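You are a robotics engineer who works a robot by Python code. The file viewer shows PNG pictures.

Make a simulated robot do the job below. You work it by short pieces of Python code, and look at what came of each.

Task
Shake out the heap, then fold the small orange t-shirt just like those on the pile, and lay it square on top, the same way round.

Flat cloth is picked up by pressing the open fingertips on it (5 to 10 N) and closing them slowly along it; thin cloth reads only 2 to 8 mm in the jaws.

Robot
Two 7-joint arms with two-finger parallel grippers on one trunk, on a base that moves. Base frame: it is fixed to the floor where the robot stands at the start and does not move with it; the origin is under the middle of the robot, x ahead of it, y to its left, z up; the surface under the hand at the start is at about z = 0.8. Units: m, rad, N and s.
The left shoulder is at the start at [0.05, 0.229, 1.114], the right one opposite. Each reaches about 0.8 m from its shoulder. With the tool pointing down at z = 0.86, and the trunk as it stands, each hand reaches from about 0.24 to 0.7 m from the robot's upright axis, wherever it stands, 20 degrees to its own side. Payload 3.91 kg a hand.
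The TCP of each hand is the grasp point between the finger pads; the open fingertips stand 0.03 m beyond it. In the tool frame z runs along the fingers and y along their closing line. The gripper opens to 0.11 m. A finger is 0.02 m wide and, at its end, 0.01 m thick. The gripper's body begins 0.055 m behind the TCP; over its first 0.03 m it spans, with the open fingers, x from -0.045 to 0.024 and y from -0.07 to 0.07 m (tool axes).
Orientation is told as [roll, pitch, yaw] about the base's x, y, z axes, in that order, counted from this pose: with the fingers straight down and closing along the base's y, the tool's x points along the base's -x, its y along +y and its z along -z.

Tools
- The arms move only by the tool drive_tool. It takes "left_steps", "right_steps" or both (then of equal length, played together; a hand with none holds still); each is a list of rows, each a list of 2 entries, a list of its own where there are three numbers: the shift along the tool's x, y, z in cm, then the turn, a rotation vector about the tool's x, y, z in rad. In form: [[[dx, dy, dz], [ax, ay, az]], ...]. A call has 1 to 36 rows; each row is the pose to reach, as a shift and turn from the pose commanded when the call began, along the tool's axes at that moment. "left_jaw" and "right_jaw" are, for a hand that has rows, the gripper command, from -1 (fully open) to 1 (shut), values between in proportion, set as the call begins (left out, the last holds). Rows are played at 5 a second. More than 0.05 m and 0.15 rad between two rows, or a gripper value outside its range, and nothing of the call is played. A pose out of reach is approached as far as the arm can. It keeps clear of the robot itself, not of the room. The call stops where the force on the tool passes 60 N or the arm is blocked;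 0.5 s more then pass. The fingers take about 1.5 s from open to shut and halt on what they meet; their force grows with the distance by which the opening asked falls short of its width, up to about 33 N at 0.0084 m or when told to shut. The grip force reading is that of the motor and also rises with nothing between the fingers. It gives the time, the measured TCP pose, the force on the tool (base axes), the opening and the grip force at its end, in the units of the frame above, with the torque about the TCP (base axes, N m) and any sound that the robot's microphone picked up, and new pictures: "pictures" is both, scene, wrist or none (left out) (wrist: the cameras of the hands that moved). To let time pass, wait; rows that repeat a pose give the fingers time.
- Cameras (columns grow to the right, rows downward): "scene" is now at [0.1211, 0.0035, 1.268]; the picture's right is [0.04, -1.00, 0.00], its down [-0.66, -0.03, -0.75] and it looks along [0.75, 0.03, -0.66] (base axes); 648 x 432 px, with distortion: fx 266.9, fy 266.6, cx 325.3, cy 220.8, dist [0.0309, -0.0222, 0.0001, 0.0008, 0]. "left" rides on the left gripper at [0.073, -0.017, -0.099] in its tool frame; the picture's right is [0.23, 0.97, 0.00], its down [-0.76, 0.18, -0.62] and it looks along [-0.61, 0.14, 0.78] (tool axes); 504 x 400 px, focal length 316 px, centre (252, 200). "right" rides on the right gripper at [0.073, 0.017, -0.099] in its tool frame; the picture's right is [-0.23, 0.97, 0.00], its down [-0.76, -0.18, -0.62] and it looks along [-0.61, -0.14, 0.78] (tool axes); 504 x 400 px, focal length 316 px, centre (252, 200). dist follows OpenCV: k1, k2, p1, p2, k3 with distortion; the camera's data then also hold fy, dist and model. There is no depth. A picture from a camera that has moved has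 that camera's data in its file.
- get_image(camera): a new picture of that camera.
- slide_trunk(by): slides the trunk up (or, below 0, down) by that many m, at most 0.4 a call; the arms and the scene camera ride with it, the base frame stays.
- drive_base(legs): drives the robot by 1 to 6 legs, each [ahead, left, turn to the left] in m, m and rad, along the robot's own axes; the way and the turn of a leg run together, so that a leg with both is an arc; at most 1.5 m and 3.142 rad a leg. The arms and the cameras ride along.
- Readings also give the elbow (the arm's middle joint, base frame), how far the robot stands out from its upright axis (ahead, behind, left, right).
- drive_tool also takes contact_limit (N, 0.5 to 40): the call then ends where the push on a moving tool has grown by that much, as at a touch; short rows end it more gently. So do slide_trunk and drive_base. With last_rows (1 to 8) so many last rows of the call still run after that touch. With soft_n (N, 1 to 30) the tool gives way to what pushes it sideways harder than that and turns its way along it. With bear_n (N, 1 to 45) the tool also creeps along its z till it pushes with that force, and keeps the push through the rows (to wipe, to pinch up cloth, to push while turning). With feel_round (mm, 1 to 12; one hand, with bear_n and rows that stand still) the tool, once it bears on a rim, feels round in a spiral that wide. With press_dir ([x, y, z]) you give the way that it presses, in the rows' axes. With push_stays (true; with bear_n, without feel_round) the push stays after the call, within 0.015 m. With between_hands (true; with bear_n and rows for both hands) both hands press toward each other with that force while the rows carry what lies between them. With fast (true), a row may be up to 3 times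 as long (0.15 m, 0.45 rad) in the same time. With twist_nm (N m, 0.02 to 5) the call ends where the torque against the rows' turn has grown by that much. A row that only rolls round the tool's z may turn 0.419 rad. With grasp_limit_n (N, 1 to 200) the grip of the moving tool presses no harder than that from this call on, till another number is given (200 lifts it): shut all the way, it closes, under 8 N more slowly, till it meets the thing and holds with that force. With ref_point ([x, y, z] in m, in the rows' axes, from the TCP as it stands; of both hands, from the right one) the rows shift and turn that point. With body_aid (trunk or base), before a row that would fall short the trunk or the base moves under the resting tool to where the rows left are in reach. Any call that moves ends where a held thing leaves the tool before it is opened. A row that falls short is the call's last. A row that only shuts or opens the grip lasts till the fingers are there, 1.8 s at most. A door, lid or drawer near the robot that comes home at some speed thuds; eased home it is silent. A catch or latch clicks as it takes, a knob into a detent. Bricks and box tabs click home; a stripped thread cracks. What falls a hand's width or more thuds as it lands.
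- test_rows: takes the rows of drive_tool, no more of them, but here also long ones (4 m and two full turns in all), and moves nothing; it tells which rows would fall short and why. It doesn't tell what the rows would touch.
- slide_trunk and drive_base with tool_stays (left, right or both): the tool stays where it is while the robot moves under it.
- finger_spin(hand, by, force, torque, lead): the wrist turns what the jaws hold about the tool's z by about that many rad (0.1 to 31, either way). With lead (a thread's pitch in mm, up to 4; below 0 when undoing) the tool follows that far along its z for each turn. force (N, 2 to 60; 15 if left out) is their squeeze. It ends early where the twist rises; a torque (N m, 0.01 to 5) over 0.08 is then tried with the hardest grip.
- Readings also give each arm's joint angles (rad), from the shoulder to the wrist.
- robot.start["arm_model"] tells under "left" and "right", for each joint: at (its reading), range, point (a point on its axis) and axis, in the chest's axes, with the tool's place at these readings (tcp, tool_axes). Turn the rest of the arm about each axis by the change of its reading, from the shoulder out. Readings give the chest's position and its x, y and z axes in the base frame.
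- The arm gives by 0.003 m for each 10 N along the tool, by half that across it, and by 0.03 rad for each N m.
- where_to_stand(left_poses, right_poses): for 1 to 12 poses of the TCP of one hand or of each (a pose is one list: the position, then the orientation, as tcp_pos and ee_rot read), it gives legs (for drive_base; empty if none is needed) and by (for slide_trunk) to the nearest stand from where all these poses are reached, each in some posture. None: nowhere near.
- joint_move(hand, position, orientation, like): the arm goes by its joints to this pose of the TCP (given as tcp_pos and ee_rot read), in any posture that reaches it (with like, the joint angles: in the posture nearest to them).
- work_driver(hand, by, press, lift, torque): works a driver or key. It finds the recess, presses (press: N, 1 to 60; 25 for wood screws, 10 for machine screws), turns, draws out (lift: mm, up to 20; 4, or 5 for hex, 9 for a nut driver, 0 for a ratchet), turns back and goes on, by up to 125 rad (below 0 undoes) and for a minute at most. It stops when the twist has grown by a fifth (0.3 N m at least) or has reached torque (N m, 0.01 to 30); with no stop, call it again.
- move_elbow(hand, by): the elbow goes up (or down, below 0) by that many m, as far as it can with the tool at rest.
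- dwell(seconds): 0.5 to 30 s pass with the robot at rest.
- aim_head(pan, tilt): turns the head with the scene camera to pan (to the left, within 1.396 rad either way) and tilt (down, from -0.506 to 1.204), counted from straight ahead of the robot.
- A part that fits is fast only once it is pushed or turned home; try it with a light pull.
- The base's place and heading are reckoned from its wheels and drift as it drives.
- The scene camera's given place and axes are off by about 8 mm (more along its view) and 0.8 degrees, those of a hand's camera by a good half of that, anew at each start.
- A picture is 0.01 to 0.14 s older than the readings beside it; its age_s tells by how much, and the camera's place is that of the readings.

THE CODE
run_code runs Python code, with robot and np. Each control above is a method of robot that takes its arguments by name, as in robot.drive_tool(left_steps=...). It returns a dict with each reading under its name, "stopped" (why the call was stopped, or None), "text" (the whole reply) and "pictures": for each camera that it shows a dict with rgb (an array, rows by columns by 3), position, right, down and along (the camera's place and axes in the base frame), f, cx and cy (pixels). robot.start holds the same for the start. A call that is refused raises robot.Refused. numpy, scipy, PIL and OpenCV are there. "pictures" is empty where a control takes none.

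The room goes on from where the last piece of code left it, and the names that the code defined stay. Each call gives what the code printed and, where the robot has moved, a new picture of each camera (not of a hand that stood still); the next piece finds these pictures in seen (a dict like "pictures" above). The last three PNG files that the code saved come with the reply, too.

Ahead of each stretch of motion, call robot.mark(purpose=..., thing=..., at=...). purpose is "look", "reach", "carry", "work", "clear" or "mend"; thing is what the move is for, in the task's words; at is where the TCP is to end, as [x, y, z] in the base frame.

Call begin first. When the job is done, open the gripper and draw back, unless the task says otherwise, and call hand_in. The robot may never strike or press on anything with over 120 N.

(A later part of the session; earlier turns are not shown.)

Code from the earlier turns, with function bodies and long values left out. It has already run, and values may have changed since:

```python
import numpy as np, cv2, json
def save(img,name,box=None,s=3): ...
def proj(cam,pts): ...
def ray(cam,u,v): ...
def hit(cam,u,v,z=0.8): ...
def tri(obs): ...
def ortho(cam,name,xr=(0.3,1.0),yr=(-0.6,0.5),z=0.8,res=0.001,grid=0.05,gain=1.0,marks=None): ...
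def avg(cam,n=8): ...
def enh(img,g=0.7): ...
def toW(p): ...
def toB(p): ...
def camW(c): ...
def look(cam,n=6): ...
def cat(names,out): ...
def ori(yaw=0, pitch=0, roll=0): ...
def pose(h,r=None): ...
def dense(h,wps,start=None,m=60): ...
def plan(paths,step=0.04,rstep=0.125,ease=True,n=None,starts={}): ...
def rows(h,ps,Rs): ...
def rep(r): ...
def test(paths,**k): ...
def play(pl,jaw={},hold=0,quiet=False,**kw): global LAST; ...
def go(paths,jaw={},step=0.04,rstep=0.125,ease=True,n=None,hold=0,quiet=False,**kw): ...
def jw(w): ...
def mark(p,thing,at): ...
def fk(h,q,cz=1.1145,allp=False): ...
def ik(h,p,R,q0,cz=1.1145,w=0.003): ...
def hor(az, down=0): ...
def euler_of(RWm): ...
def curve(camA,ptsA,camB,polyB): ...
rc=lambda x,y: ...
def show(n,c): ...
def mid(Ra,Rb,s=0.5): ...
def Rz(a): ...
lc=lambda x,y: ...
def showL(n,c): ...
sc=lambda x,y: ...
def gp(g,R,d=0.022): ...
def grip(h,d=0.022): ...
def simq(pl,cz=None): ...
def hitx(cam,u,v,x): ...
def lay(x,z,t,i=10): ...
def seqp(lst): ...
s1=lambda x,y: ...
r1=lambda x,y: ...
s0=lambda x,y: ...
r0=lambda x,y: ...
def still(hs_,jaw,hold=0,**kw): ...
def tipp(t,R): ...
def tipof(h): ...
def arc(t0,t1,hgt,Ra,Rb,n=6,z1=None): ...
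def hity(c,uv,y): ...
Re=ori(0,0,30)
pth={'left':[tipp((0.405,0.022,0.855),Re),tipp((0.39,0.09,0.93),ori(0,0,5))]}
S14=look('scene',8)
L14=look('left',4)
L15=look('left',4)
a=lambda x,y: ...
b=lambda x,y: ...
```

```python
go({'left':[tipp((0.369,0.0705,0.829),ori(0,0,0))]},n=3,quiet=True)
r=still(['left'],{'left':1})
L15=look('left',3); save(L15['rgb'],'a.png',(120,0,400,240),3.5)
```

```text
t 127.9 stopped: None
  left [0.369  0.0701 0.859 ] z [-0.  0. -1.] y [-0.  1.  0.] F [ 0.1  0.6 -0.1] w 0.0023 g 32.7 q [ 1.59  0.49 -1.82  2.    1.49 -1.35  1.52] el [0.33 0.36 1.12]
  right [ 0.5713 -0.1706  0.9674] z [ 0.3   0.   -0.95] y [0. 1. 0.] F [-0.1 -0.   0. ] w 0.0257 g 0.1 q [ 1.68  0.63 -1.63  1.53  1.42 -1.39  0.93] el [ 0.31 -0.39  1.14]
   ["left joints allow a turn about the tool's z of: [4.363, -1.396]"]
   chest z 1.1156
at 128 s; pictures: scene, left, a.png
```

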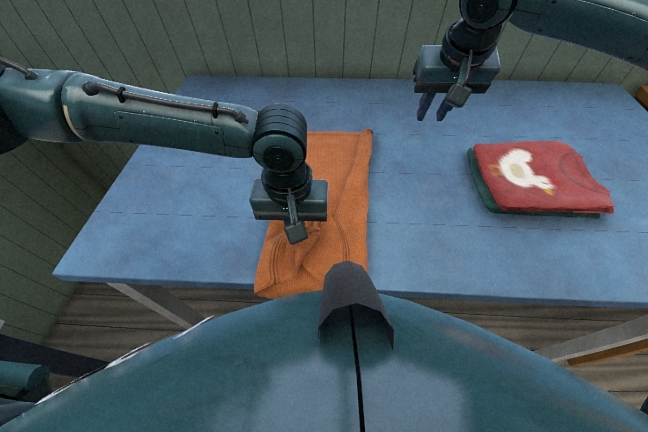

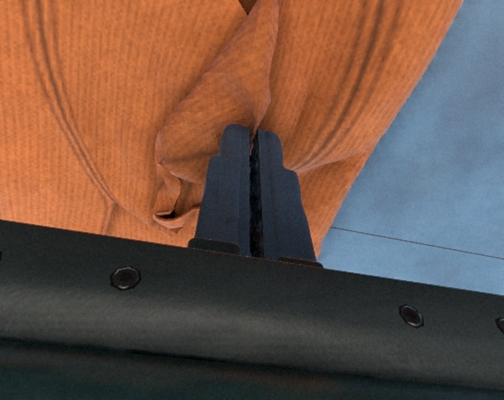

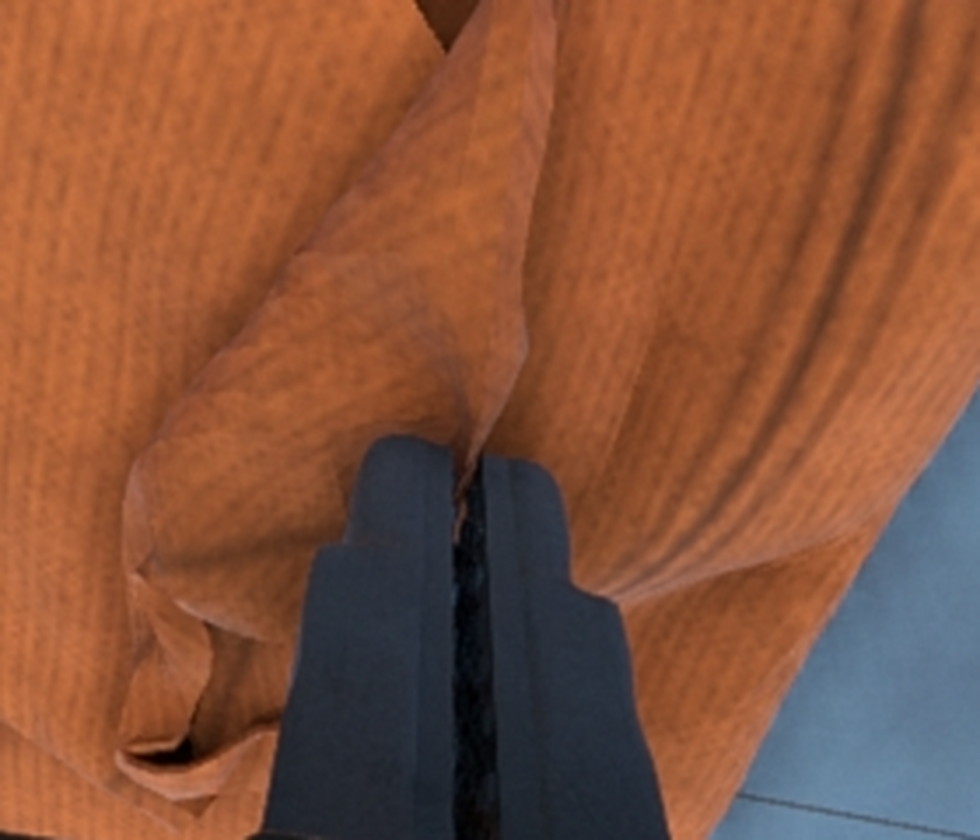

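```python
t0=tipof('left'); Re=ori(0,0,22)
pth={'left':arc(t0,(0.353,0.008,0.828),0.028,pose('left')[1],Re,n=4)}
go(pth,step=0.015,rstep=0.08,quiet=True)
mark('clear','tip of the left sleeve',(0.50,0.16,0.97))
still(['left'],{'left':jw(0.026)},quiet=True)
pth={'left':[tipp((0.353,-0.006,0.855),Re),tipp((0.39,0.03,0.915),ori(0,-3,12)),tipp((0.57,0.20,0.94),ori(0,-15,0))]}
go(pth,step=0.035)
S14=look('scene',8); L14=look('left',4)
ortho(S14,'a.png',(0.2,0.85),(-0.35,0.4),z=0.81,res=0.0007,gain=1.3)
ortho(L14,'b.png',(0.5,0.8),(-0.1,0.26),z=0.81,res=0.0004,gain=1.1,grid=0.02)
```

```text
t 138.5 stopped: None
  left [0.5624 0.2006 0.969 ] z [ 0.26 -0.   -0.97] y [-0.  1. -0.] F [-0.3  0.2 -0.3] w 0.0261 g 0.1 q [ 1.74  0.69 -1.7   1.54  1.51 -1.38  0.87] el [0.3  0.41 1.15]
  right [ 0.5713 -0.1706  0.9674] z [ 0.3   0.   -0.95] y [0. 1. 0.] F [-0.1 -0.1  0.1] w 0.0257 g 0.1 q [ 1.7   0.62 -1.65  1.53  1.43 -1.38  0.93] el [ 0.31 -0.39  1.15]
   ["left joints allow a turn about the tool's z of: [3.84, -2.094]"]
   chest z 1.1147
at 138 s; pictures: scene, left, a.png, b.png
```

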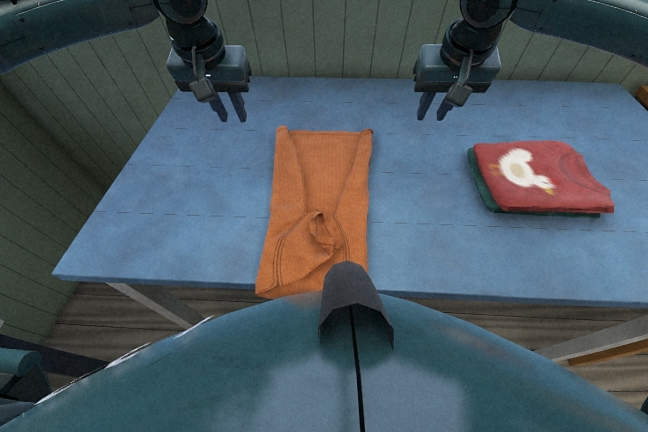

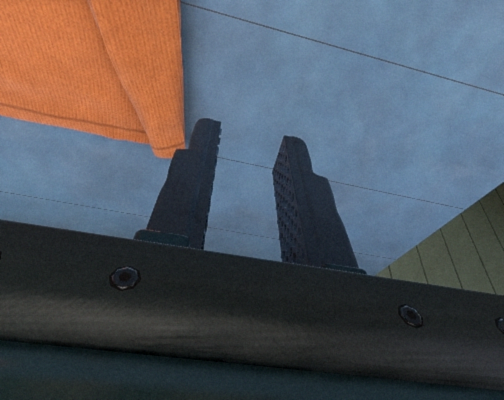

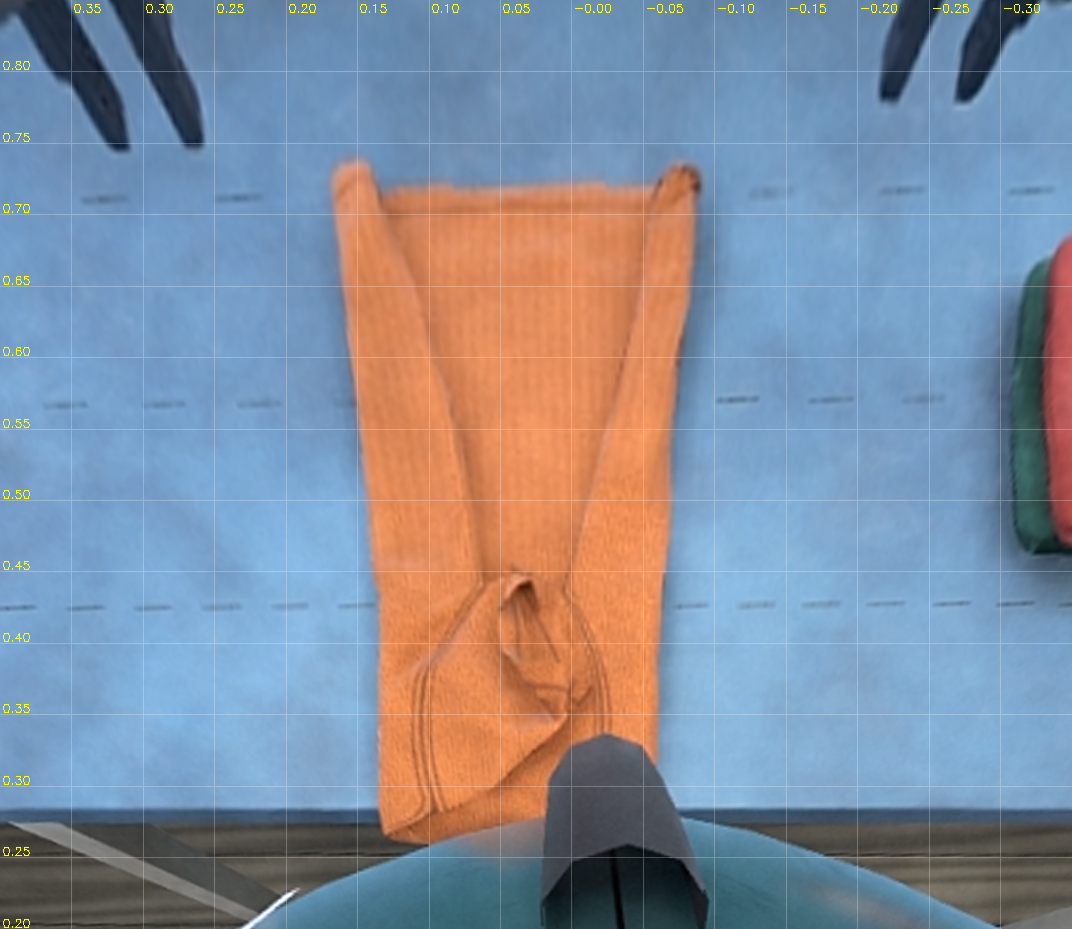

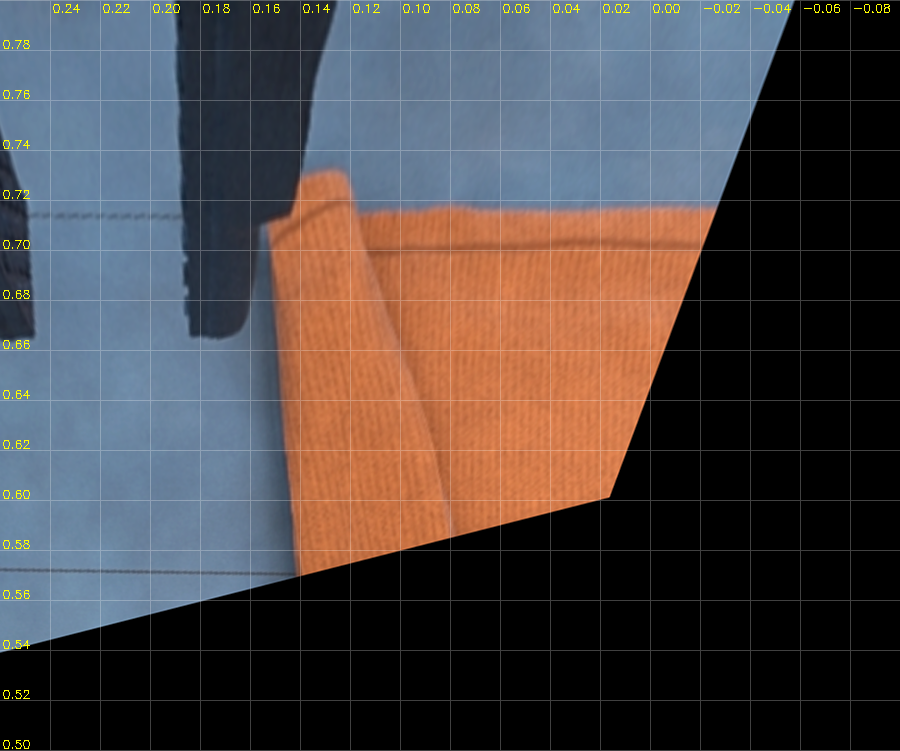

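```python
mark('reach','right flap at the hem of the orange t-shirt',(0.68,-0.057,0.84))
LAST=robot.drive_base(legs=[[0.06,0.0,0.0]]); rep(LAST); print(toW(LAST['chest position']),LAST['robot x, y, heading'])
Ra=look('right',3)
pth={'right':[tipp((0.675,-0.07,0.90),ori(0,-22,0)),tipp((0.682,-0.056,0.855),ori(0,-22,0))]}
test(pth); go(pth,jaw={'right':jw(0.03)},step=0.03)
Rb=look('right',5); S16=look('scene',6)
for i,z in enumerate((0.812,0.826)):
    ortho(Rb,'b%d.png'%i,(0.61,0.75),(-0.12,0.02),z=z,res=0.0004,gain=1.1,grid=0.02)
    ortho(Ra,'c%d.png'%i,(0.61,0.75),(-0.12,0.02),z=z,res=0.0004,gain=1.1,grid=0.02)
cat(['b0.png','c0.png','b1.png','c1.png'],'b.png')
```

```text
t 139.7 stopped: None
  left [0.6202 0.2005 0.9685] z [ 0.26  0.   -0.97] y [-0.  1.  0.] F [ 0.4  0.6 -0.3] w 0.0261 g 0.1 q [ 1.74  0.69 -1.7   1.54  1.5  -1.39  0.87] el [0.36 0.41 1.15]
  right [ 0.6296 -0.1705  0.967 ] z [ 0.3   0.   -0.95] y [0. 1. 0.] F [-0.1 -0.   0.1] w 0.0257 g 0.0 q [ 1.7   0.62 -1.65  1.53  1.43 -1.38  0.93] el [ 0.37 -0.39  1.15]
   chest z 1.1145
[5.89701346e-02 6.19048807e-04 1.11450000e+00] [0.2357, 0.1813, -0.233]
6 rows: every row is in reach
t 141.5 stopped: None
  left [0.6203 0.2006 0.9689] z [ 0.26  0.   -0.97] y [-0.  1.  0.] F [0.3 0.2 0. ] w 0.0261 g 0.0 q [ 1.74  0.69 -1.7   1.54  1.5  -1.39  0.87] el [0.36 0.41 1.15]
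  right [ 0.6707 -0.0558  0.8832] z [ 0.38  0.   -0.93] y [-0.  1. -0.] F [-0.3 -0.1  0.1] w 0.03 g 0.1 q [ 1.54  0.26 -1.71  1.22  1.26 -1.21  1.04] el [ 0.41 -0.29  1.1 ]
   ["right joints allow a turn about the tool's z of: [2.793, -4.014]"]
   chest z 1.1142
at 141 s; pictures: scene, right, left, b.png
```

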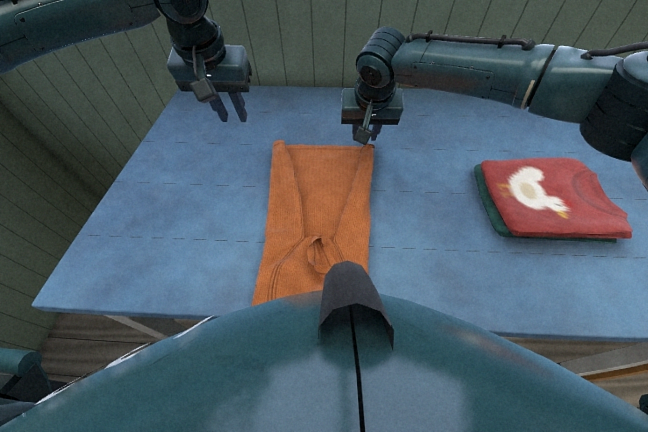

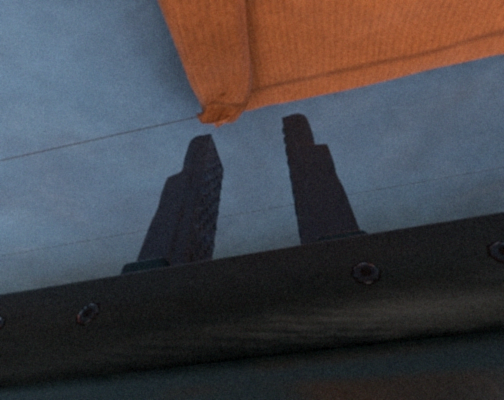

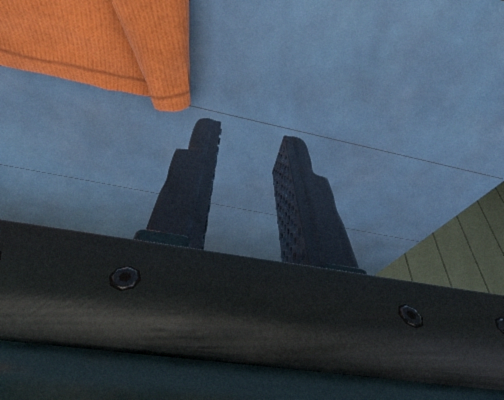

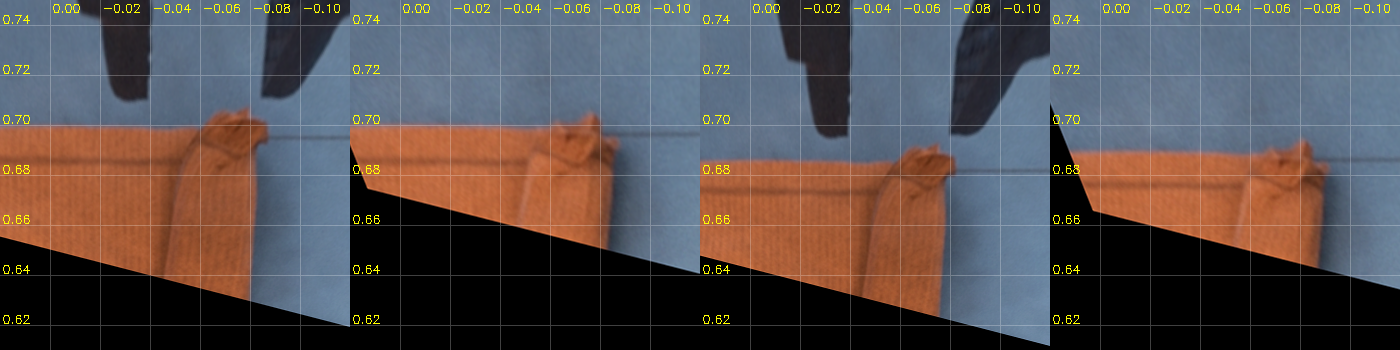

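```python
Rq=ori(0,-22,-8)
go({'right':[tipp((0.682,-0.057,0.811),Rq)]},jaw={'right':jw(0.028)},step=0.015,quiet=True)
Rb=look('right',3); save(enh(Rb['rgb']),'a1.png',(140,40,360,240),3.2)
p,R=pose('right')
r=play({'right':(np.array([p+[0,0.005,-0.001],p+[0,0.009,-0.0015],p+[0,0.009,-0.0015],p+[0,0.009,-0.0015]]),np.array([R]*4))},jaw={'right':1})
Rb=look('right',3); save(enh(Rb['rgb']),'a2.png',(140,40,360,240),3.2); cat(['a1.png','a2.png'],'a.png')
```

```text
t 143.8 stopped: None
  left [0.6202 0.2006 0.9689] z [ 0.26  0.   -0.97] y [-0.  1.  0.] F [ 0.3  0.6 -0.1] w 0.0261 g 0.1 q [ 1.74  0.69 -1.7   1.54  1.5  -1.38  0.87] el [0.36 0.41 1.15]
  right [ 0.6703 -0.0443  0.8377] z [ 0.37 -0.13 -0.92] y [ 0.    0.99 -0.14] F [-0.  -0.3  1.1] w 0.0023 g 22.4 q [ 1.49  0.13 -1.8   1.09  1.2  -1.23  1.07] el [ 0.42 -0.25  1.09]
   ["right joints allow a turn about the tool's z of: [2.618, -4.014]"]
   chest z 1.1145
at 144 s; pictures: scene, right, a.png
```

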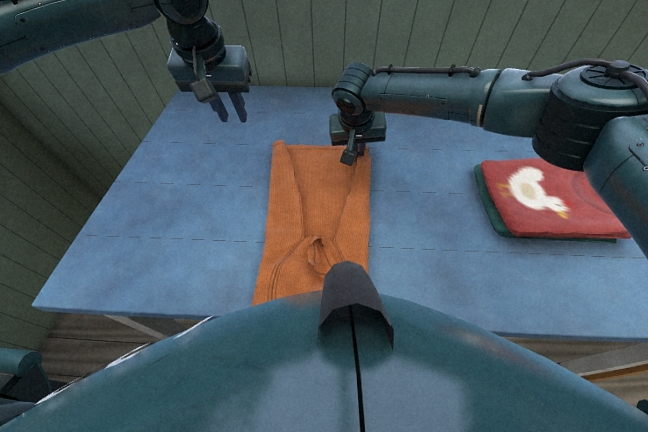

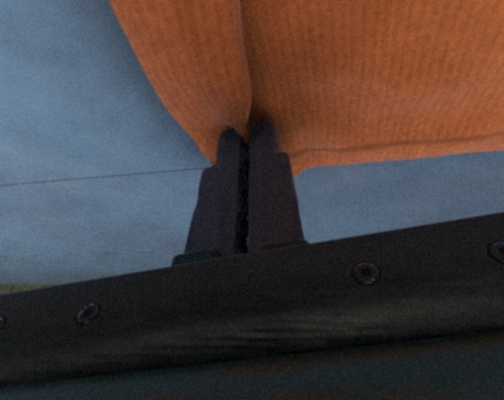

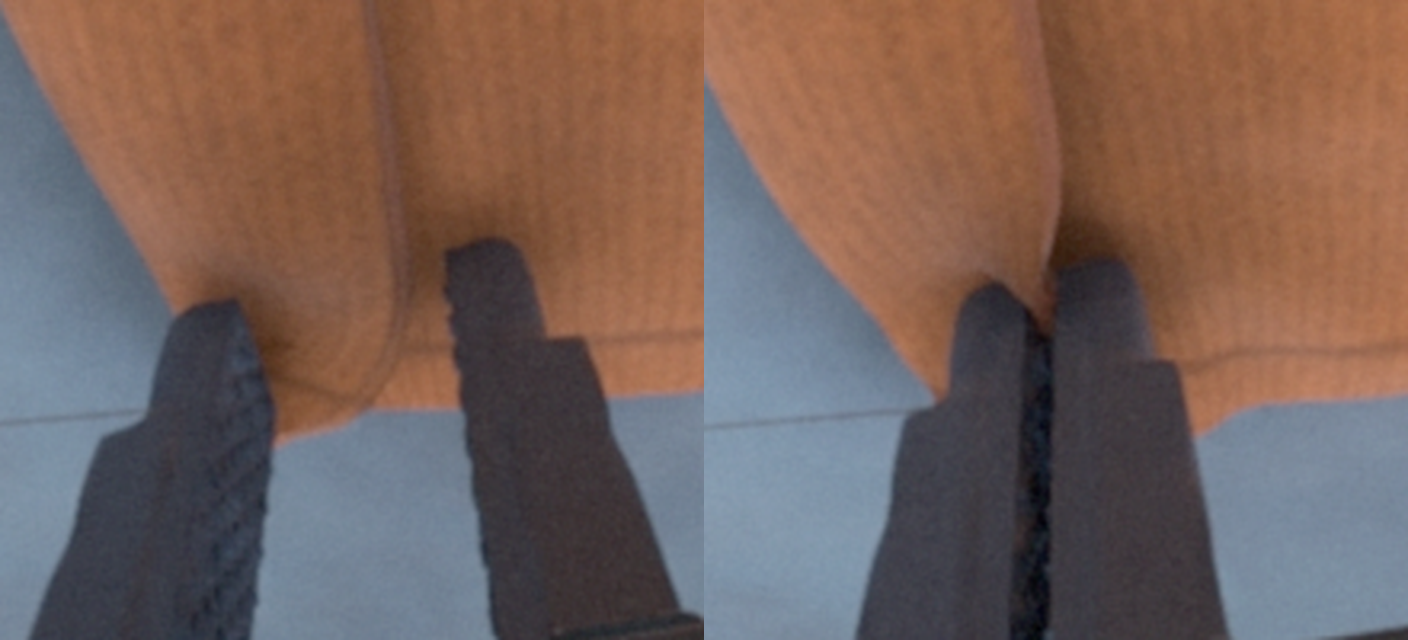

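```python
mark('work','fold the right side of the orange t-shirt in at the hem',(0.67,0.005,0.845))
Re=ori(0,-27,-15)
pth={'right':[tipp((0.682,-0.035,0.823),mid(Rq,Re)),tipp((0.683,-0.003,0.819),Re)]}
test(pth,step=0.012); go(pth,step=0.012)
S16=look('scene',6); Rb=look('right',3)
ortho(S16,'a.png',(0.28,0.8),(-0.2,0.28),z=0.81,res=0.0006,gain=1.3,grid=0.02)
```

```text
7 rows: every row is in reach
t 145.5 stopped: None
  left [0.6202 0.2005 0.9689] z [ 0.26  0.   -0.97] y [-0.  1.  0.] F [ 0.1  0.8 -0.1] w 0.0261 g 0.0 q [ 1.74  0.69 -1.7   1.54  1.5  -1.39  0.87] el [0.36 0.41 1.15]
  right [0.6687 0.004  0.8437] z [ 0.45 -0.23 -0.86] y [-0.    0.96 -0.26] F [-0.2 -0.5  0.4] w 0.0023 g 22.7 q [ 1.49 -0.06 -1.85  0.96  1.11 -1.31  1.11] el [ 0.42 -0.19  1.08]
   ["right joints allow a turn about the tool's z of: [2.443, -4.014]"]
   chest z 1.1145
at 146 s; pictures: scene, right, a.png
```

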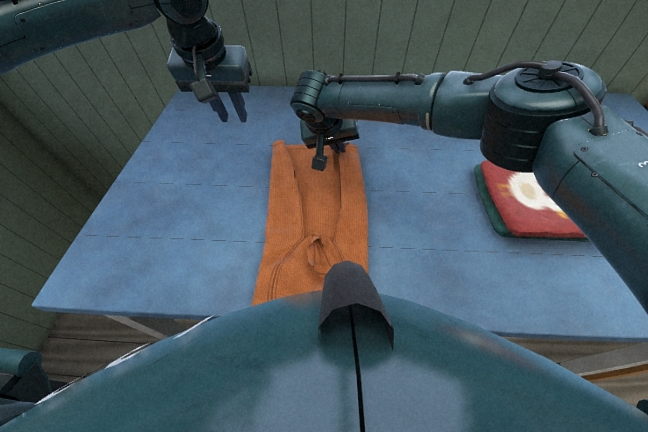

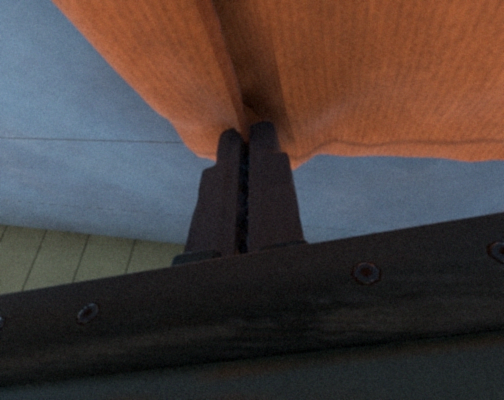

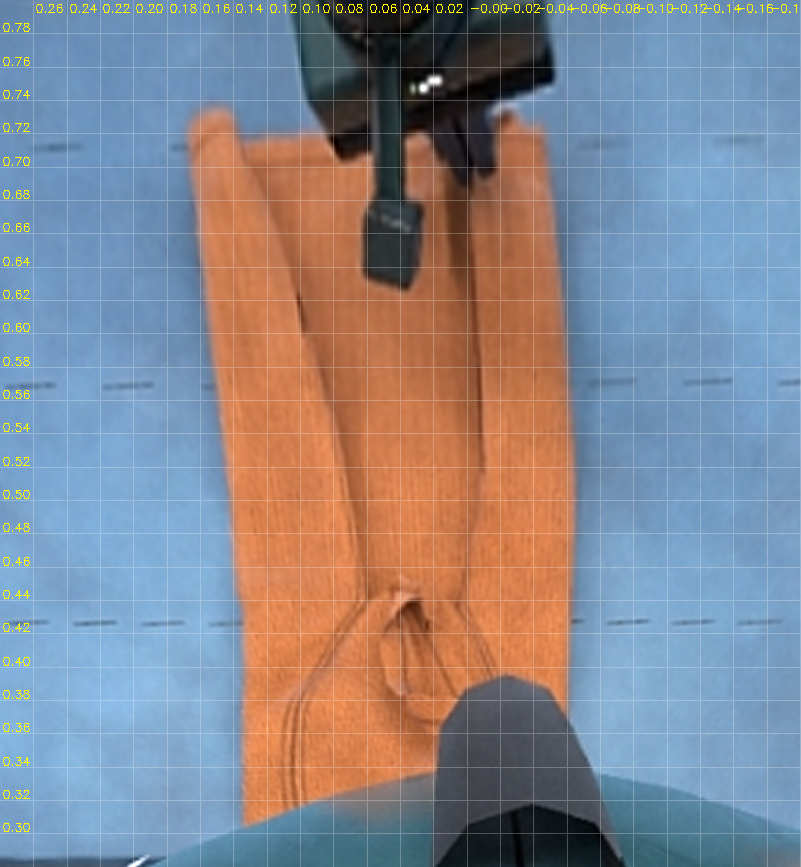

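```python
Rb=look('right',10); save(np.clip(enh(Rb['rgb'],0.65)*1.2,0,255).astype(np.uint8),'a.png',(100,0,420,200),4)
S16=look('scene',12); save(np.clip(enh(S16['rgb'],0.7)*1.2,0,255).astype(np.uint8),'b.png',(265,125,385,245),8)
La=look('left',6); save(enh(La['rgb']),'c.png',(0,0,250,160),4)
```

```text
at 146 s; pictures: a.png, b.png, c.png
```

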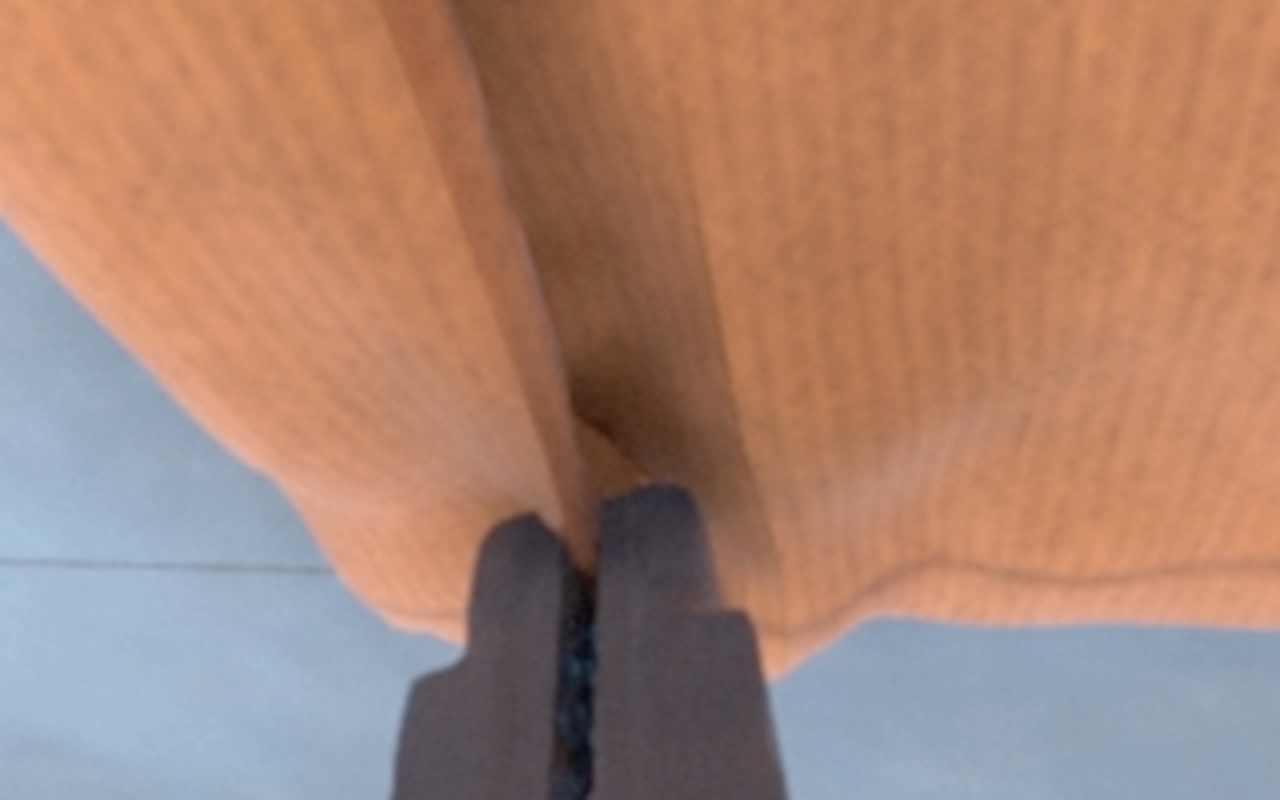

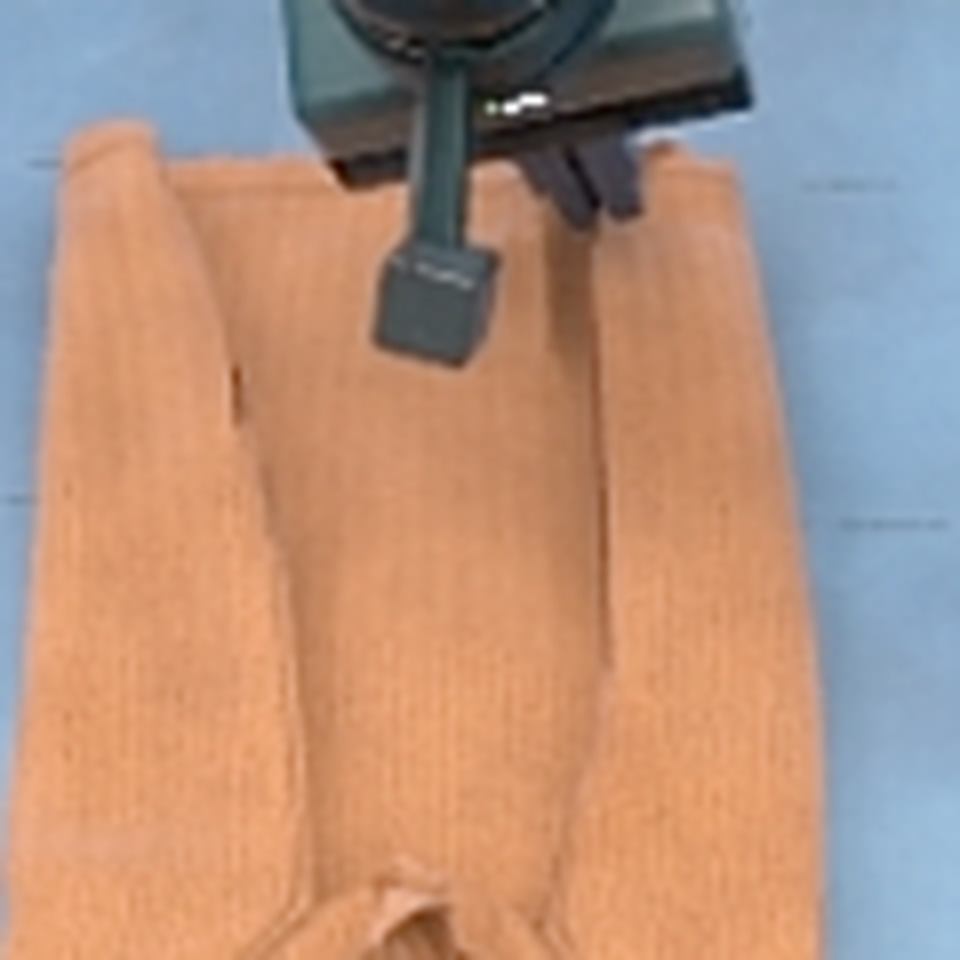

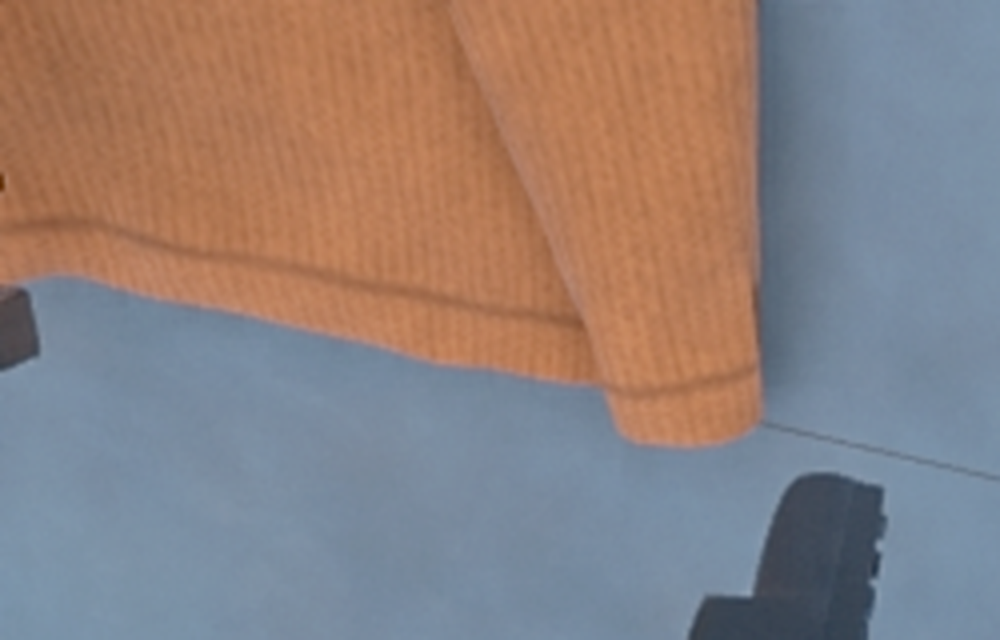

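```python
mark('mend','ridge in the hem of the orange t-shirt',(0.67,-0.085,0.87))
pth={'right':[tipp((0.683,-0.02,0.836),ori(0,-25,-8)),tipp((0.683,-0.082,0.842),ori(0,-22,8))]}
go(pth,step=0.014,rstep=0.08)
S16=look('scene',6); Rb=look('right',6)
save(np.clip(enh(Rb['rgb'],0.65)*1.1,0,255).astype(np.uint8),'b.png',(100,0,420,200),3.5)
ortho(S16,'a.png',(0.28,0.8),(-0.2,0.28),z=0.81,res=0.0006,gain=1.3,grid=0.02)
```

```text
t 147.9 stopped: None
  left [0.6202 0.2008 0.9687] z [ 0.26 -0.   -0.97] y [-0.  1. -0.] F [ 0.2  0.7 -0.4] w 0.0261 g 0.1 q [ 1.74  0.69 -1.7   1.54  1.5  -1.39  0.87] el [0.36 0.41 1.15]
  right [ 0.6722 -0.0858  0.8696] z [ 0.38  0.13 -0.92] y [0.   0.99 0.14] F [-0.4 -0.2  0.1] w 0.0023 g 22.9 q [ 1.49  0.4  -1.67  1.3   1.29 -1.09  1.  ] el [ 0.4  -0.33  1.09]
   ["right joints allow a turn about the tool's z of: [2.094, -4.014]"]
   chest z 1.1144
at 148 s; pictures: scene, right, b.png, a.png
```

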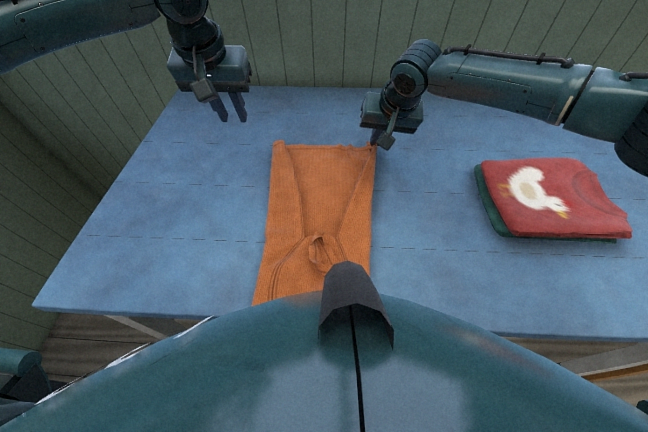

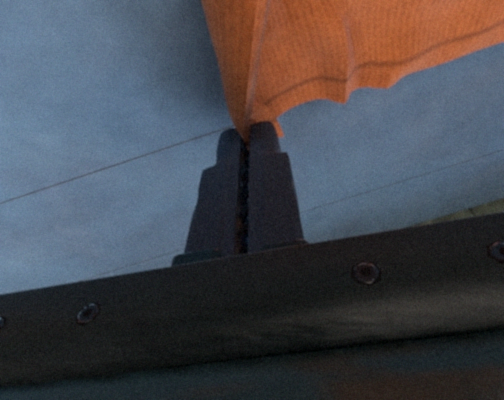

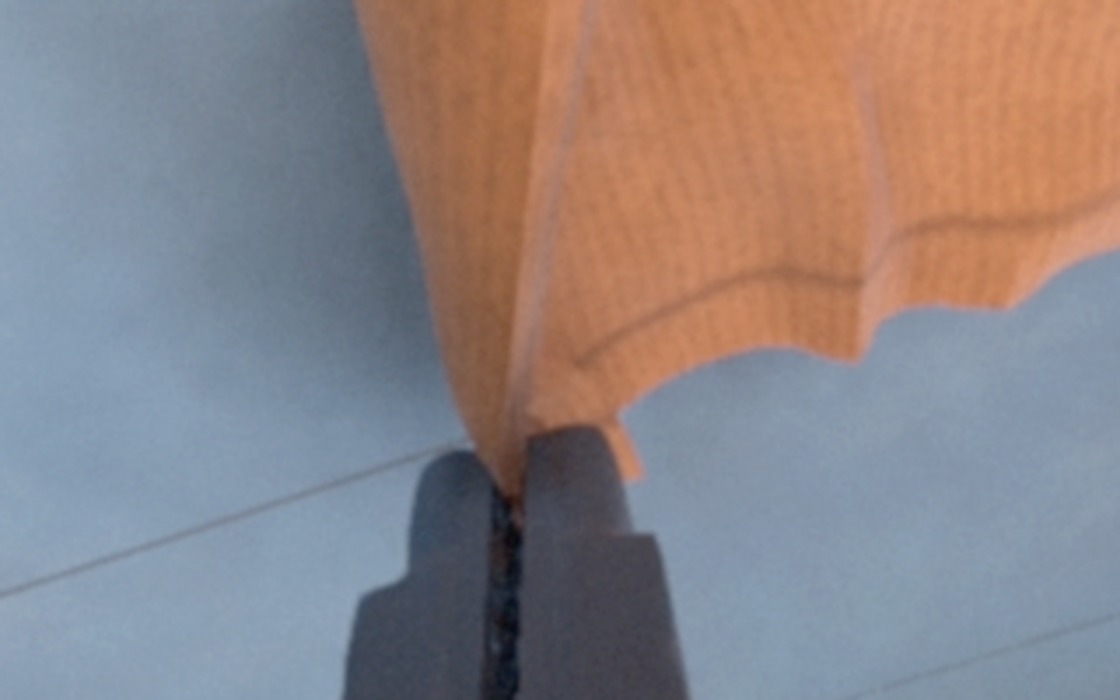

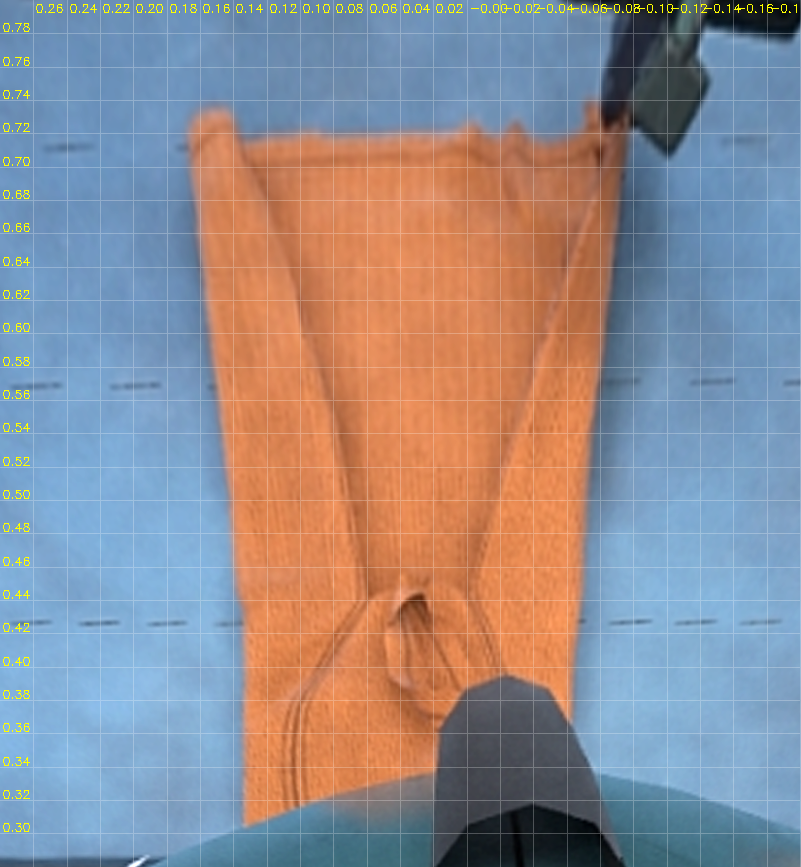

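```python
mark('work','fold the right side of the orange t-shirt in at the hem',(0.67,0.0,0.85))
Re=ori(0,-27,-20)
pth={'right':[tipp((0.684,-0.05,0.848),ori(0,-24,-4)),tipp((0.685,-0.022,0.838),ori(0,-26,-14)),tipp((0.685,-0.008,0.824),Re)]}
go(pth,step=0.014,rstep=0.08)
S16=look('scene',6); Rb=look('right',6)
save(np.clip(enh(Rb['rgb'],0.65)*1.1,0,255).astype(np.uint8),'b.png',(100,0,420,200),3.5)
ortho(S16,'a.png',(0.28,0.8),(-0.2,0.28),z=0.81,res=0.0006,gain=1.3,grid=0.02)
```

```text
t 150.2 stopped: None
  left [0.6203 0.2005 0.9689] z [ 0.26  0.   -0.97] y [-0.  1.  0.] F [ 0.7  0.6 -0.1] w 0.0261 g 0.1 q [ 1.74  0.69 -1.7   1.54  1.5  -1.39  0.87] el [0.36 0.41 1.15]
  right [6.722e-01 6.000e-04 8.492e-01] z [ 0.45 -0.31 -0.84] y [-0.    0.94 -0.35] F [-0.3 -0.3  0.3] w 0.0023 g 22.5 q [ 1.5  -0.12 -1.88  0.9   1.12 -1.35  1.07] el [ 0.41 -0.17  1.09]
   ["right joints allow a turn about the tool's z of: [2.094, -4.014]"]
   chest z 1.1142
at 150 s; pictures: scene, right, b.png, a.png
```

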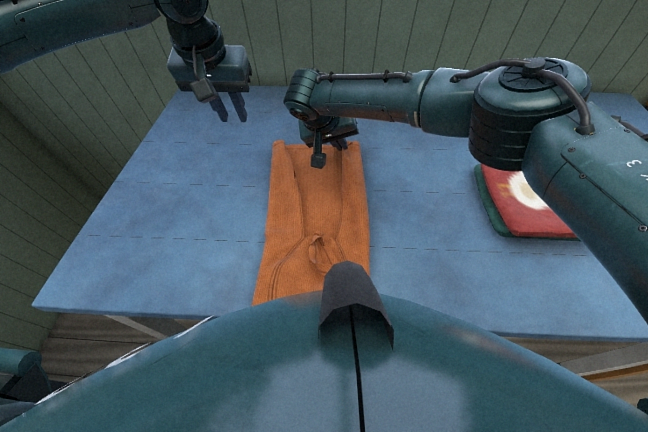

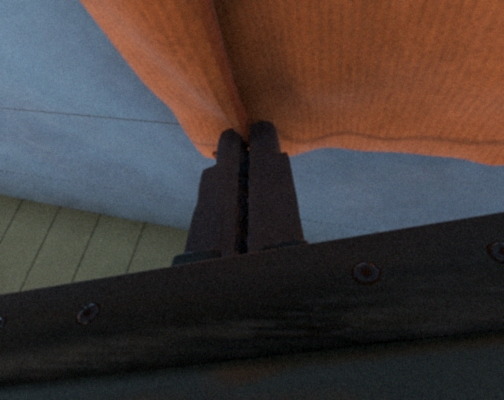

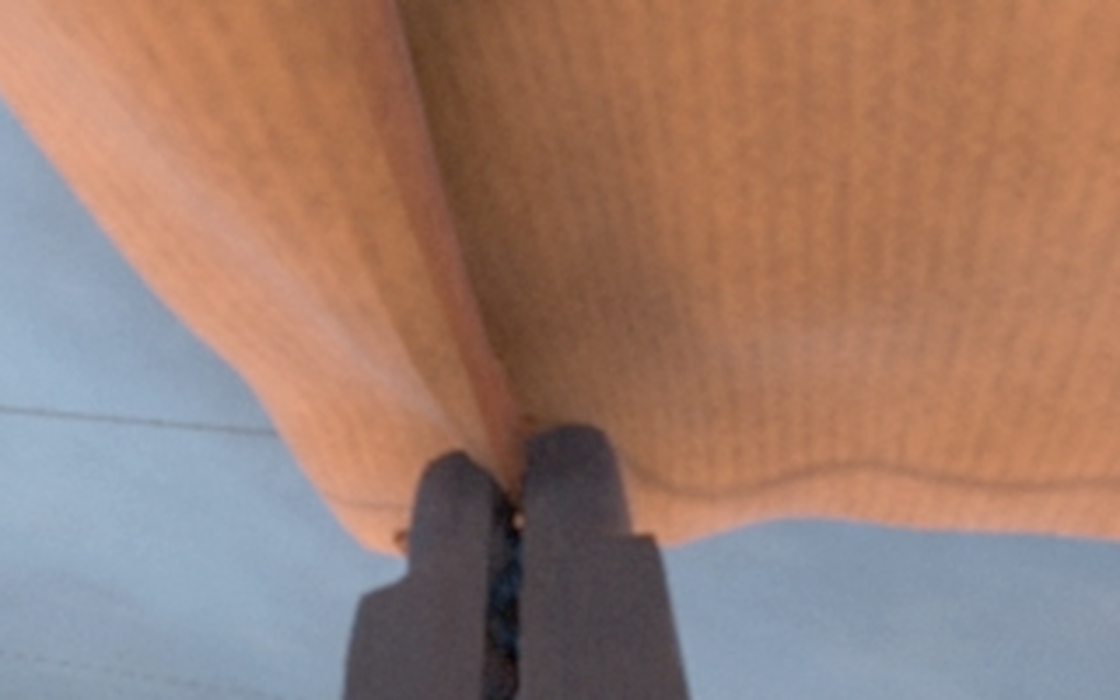

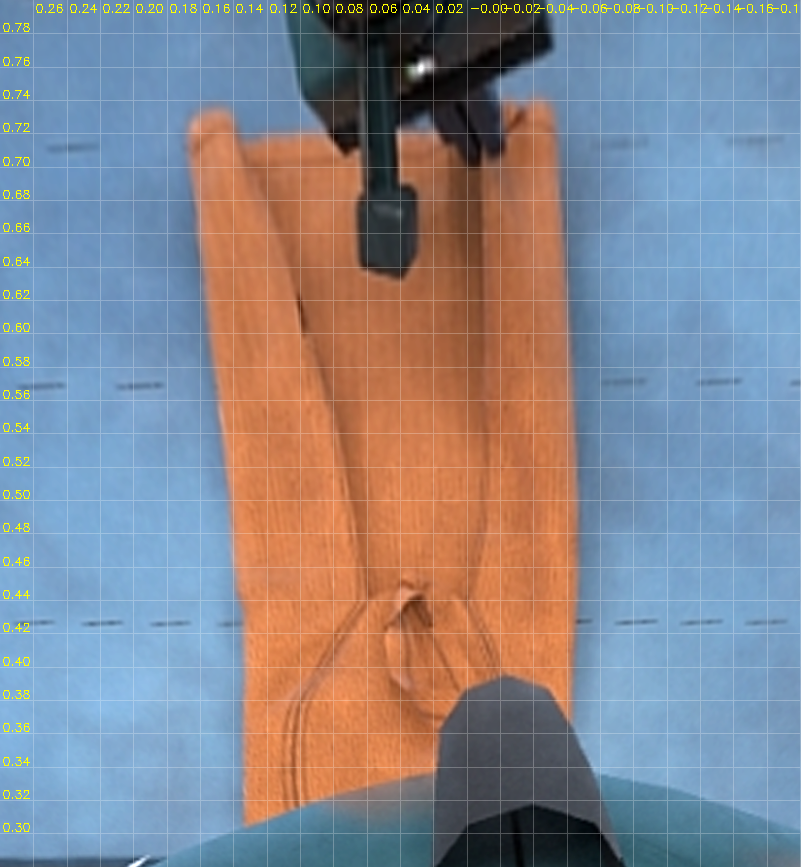

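```python
mark('clear','right flap of the orange t-shirt',(0.66,-0.14,0.93))
still(['right'],{'right':jw(0.02)},quiet=True)
mark('reach','left flap at the hem of the orange t-shirt',(0.68,0.118,0.84))
pth={'right':[tipp((0.676,0.000,0.85),Re),tipp((0.668,-0.05,0.885),ori(0,-22,-6)),tipp((0.665,-0.14,0.89),ori(0,-15,0))],
     'left':[tipp((0.635,0.198,0.935),ori(0,-15,0)),tipp((0.66,0.17,0.90),ori(0,-16,0)),tipp((0.688,0.118,0.852),ori(0,-18,0))]}
test(pth,step=0.03); go(pth,jaw={'left':jw(0.028)},step=0.03)
S16=look('scene',6); Lb=look('left',5)
ortho(S16,'a.png',(0.28,0.8),(-0.2,0.28),z=0.81,res=0.0006,gain=1.3,grid=0.02)
for i,z in enumerate((0.812,0.826)):
    ortho(Lb,'b%d.png'%i,(0.61,0.75),(0.05,0.19),z=z,res=0.0004,gain=1.1,grid=0.02)
    ortho(La,'c%d.png'%i,(0.61,0.75),(0.05,0.19),z=z,res=0.0004,gain=1.1,grid=0.02)
cat(['b0.png','c0.png','b1.png','c1.png'],'b.png')
```

```text
9 rows: every row is in reach
t 153.3 stopped: None
  left [0.6791 0.1174 0.8802] z [ 0.31 -0.   -0.95] y [0. 1. 0.] F [ 0.1  0.3 -0.5] w 0.0293 g 0.2 q [ 1.57  0.36 -1.75  1.2   1.39 -1.2   0.89] el [0.41 0.32 1.11]
  right [ 0.6566 -0.14    0.9185] z [ 0.26  0.   -0.97] y [-0.  1.  0.] F [-0.1 -0.2  0. ] w 0.0203 g 0.0 q [ 1.6   0.47 -1.66  1.32  1.42 -1.33  0.88] el [ 0.39 -0.35  1.12]
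   ["left joints allow a turn about the tool's z of: [3.84, -2.094]", "right joints allow a turn about the tool's z of: [2.094, -3.84]"]
   chest z 1.1139
at 153 s; pictures: scene, right, left, a.png, b.png
```

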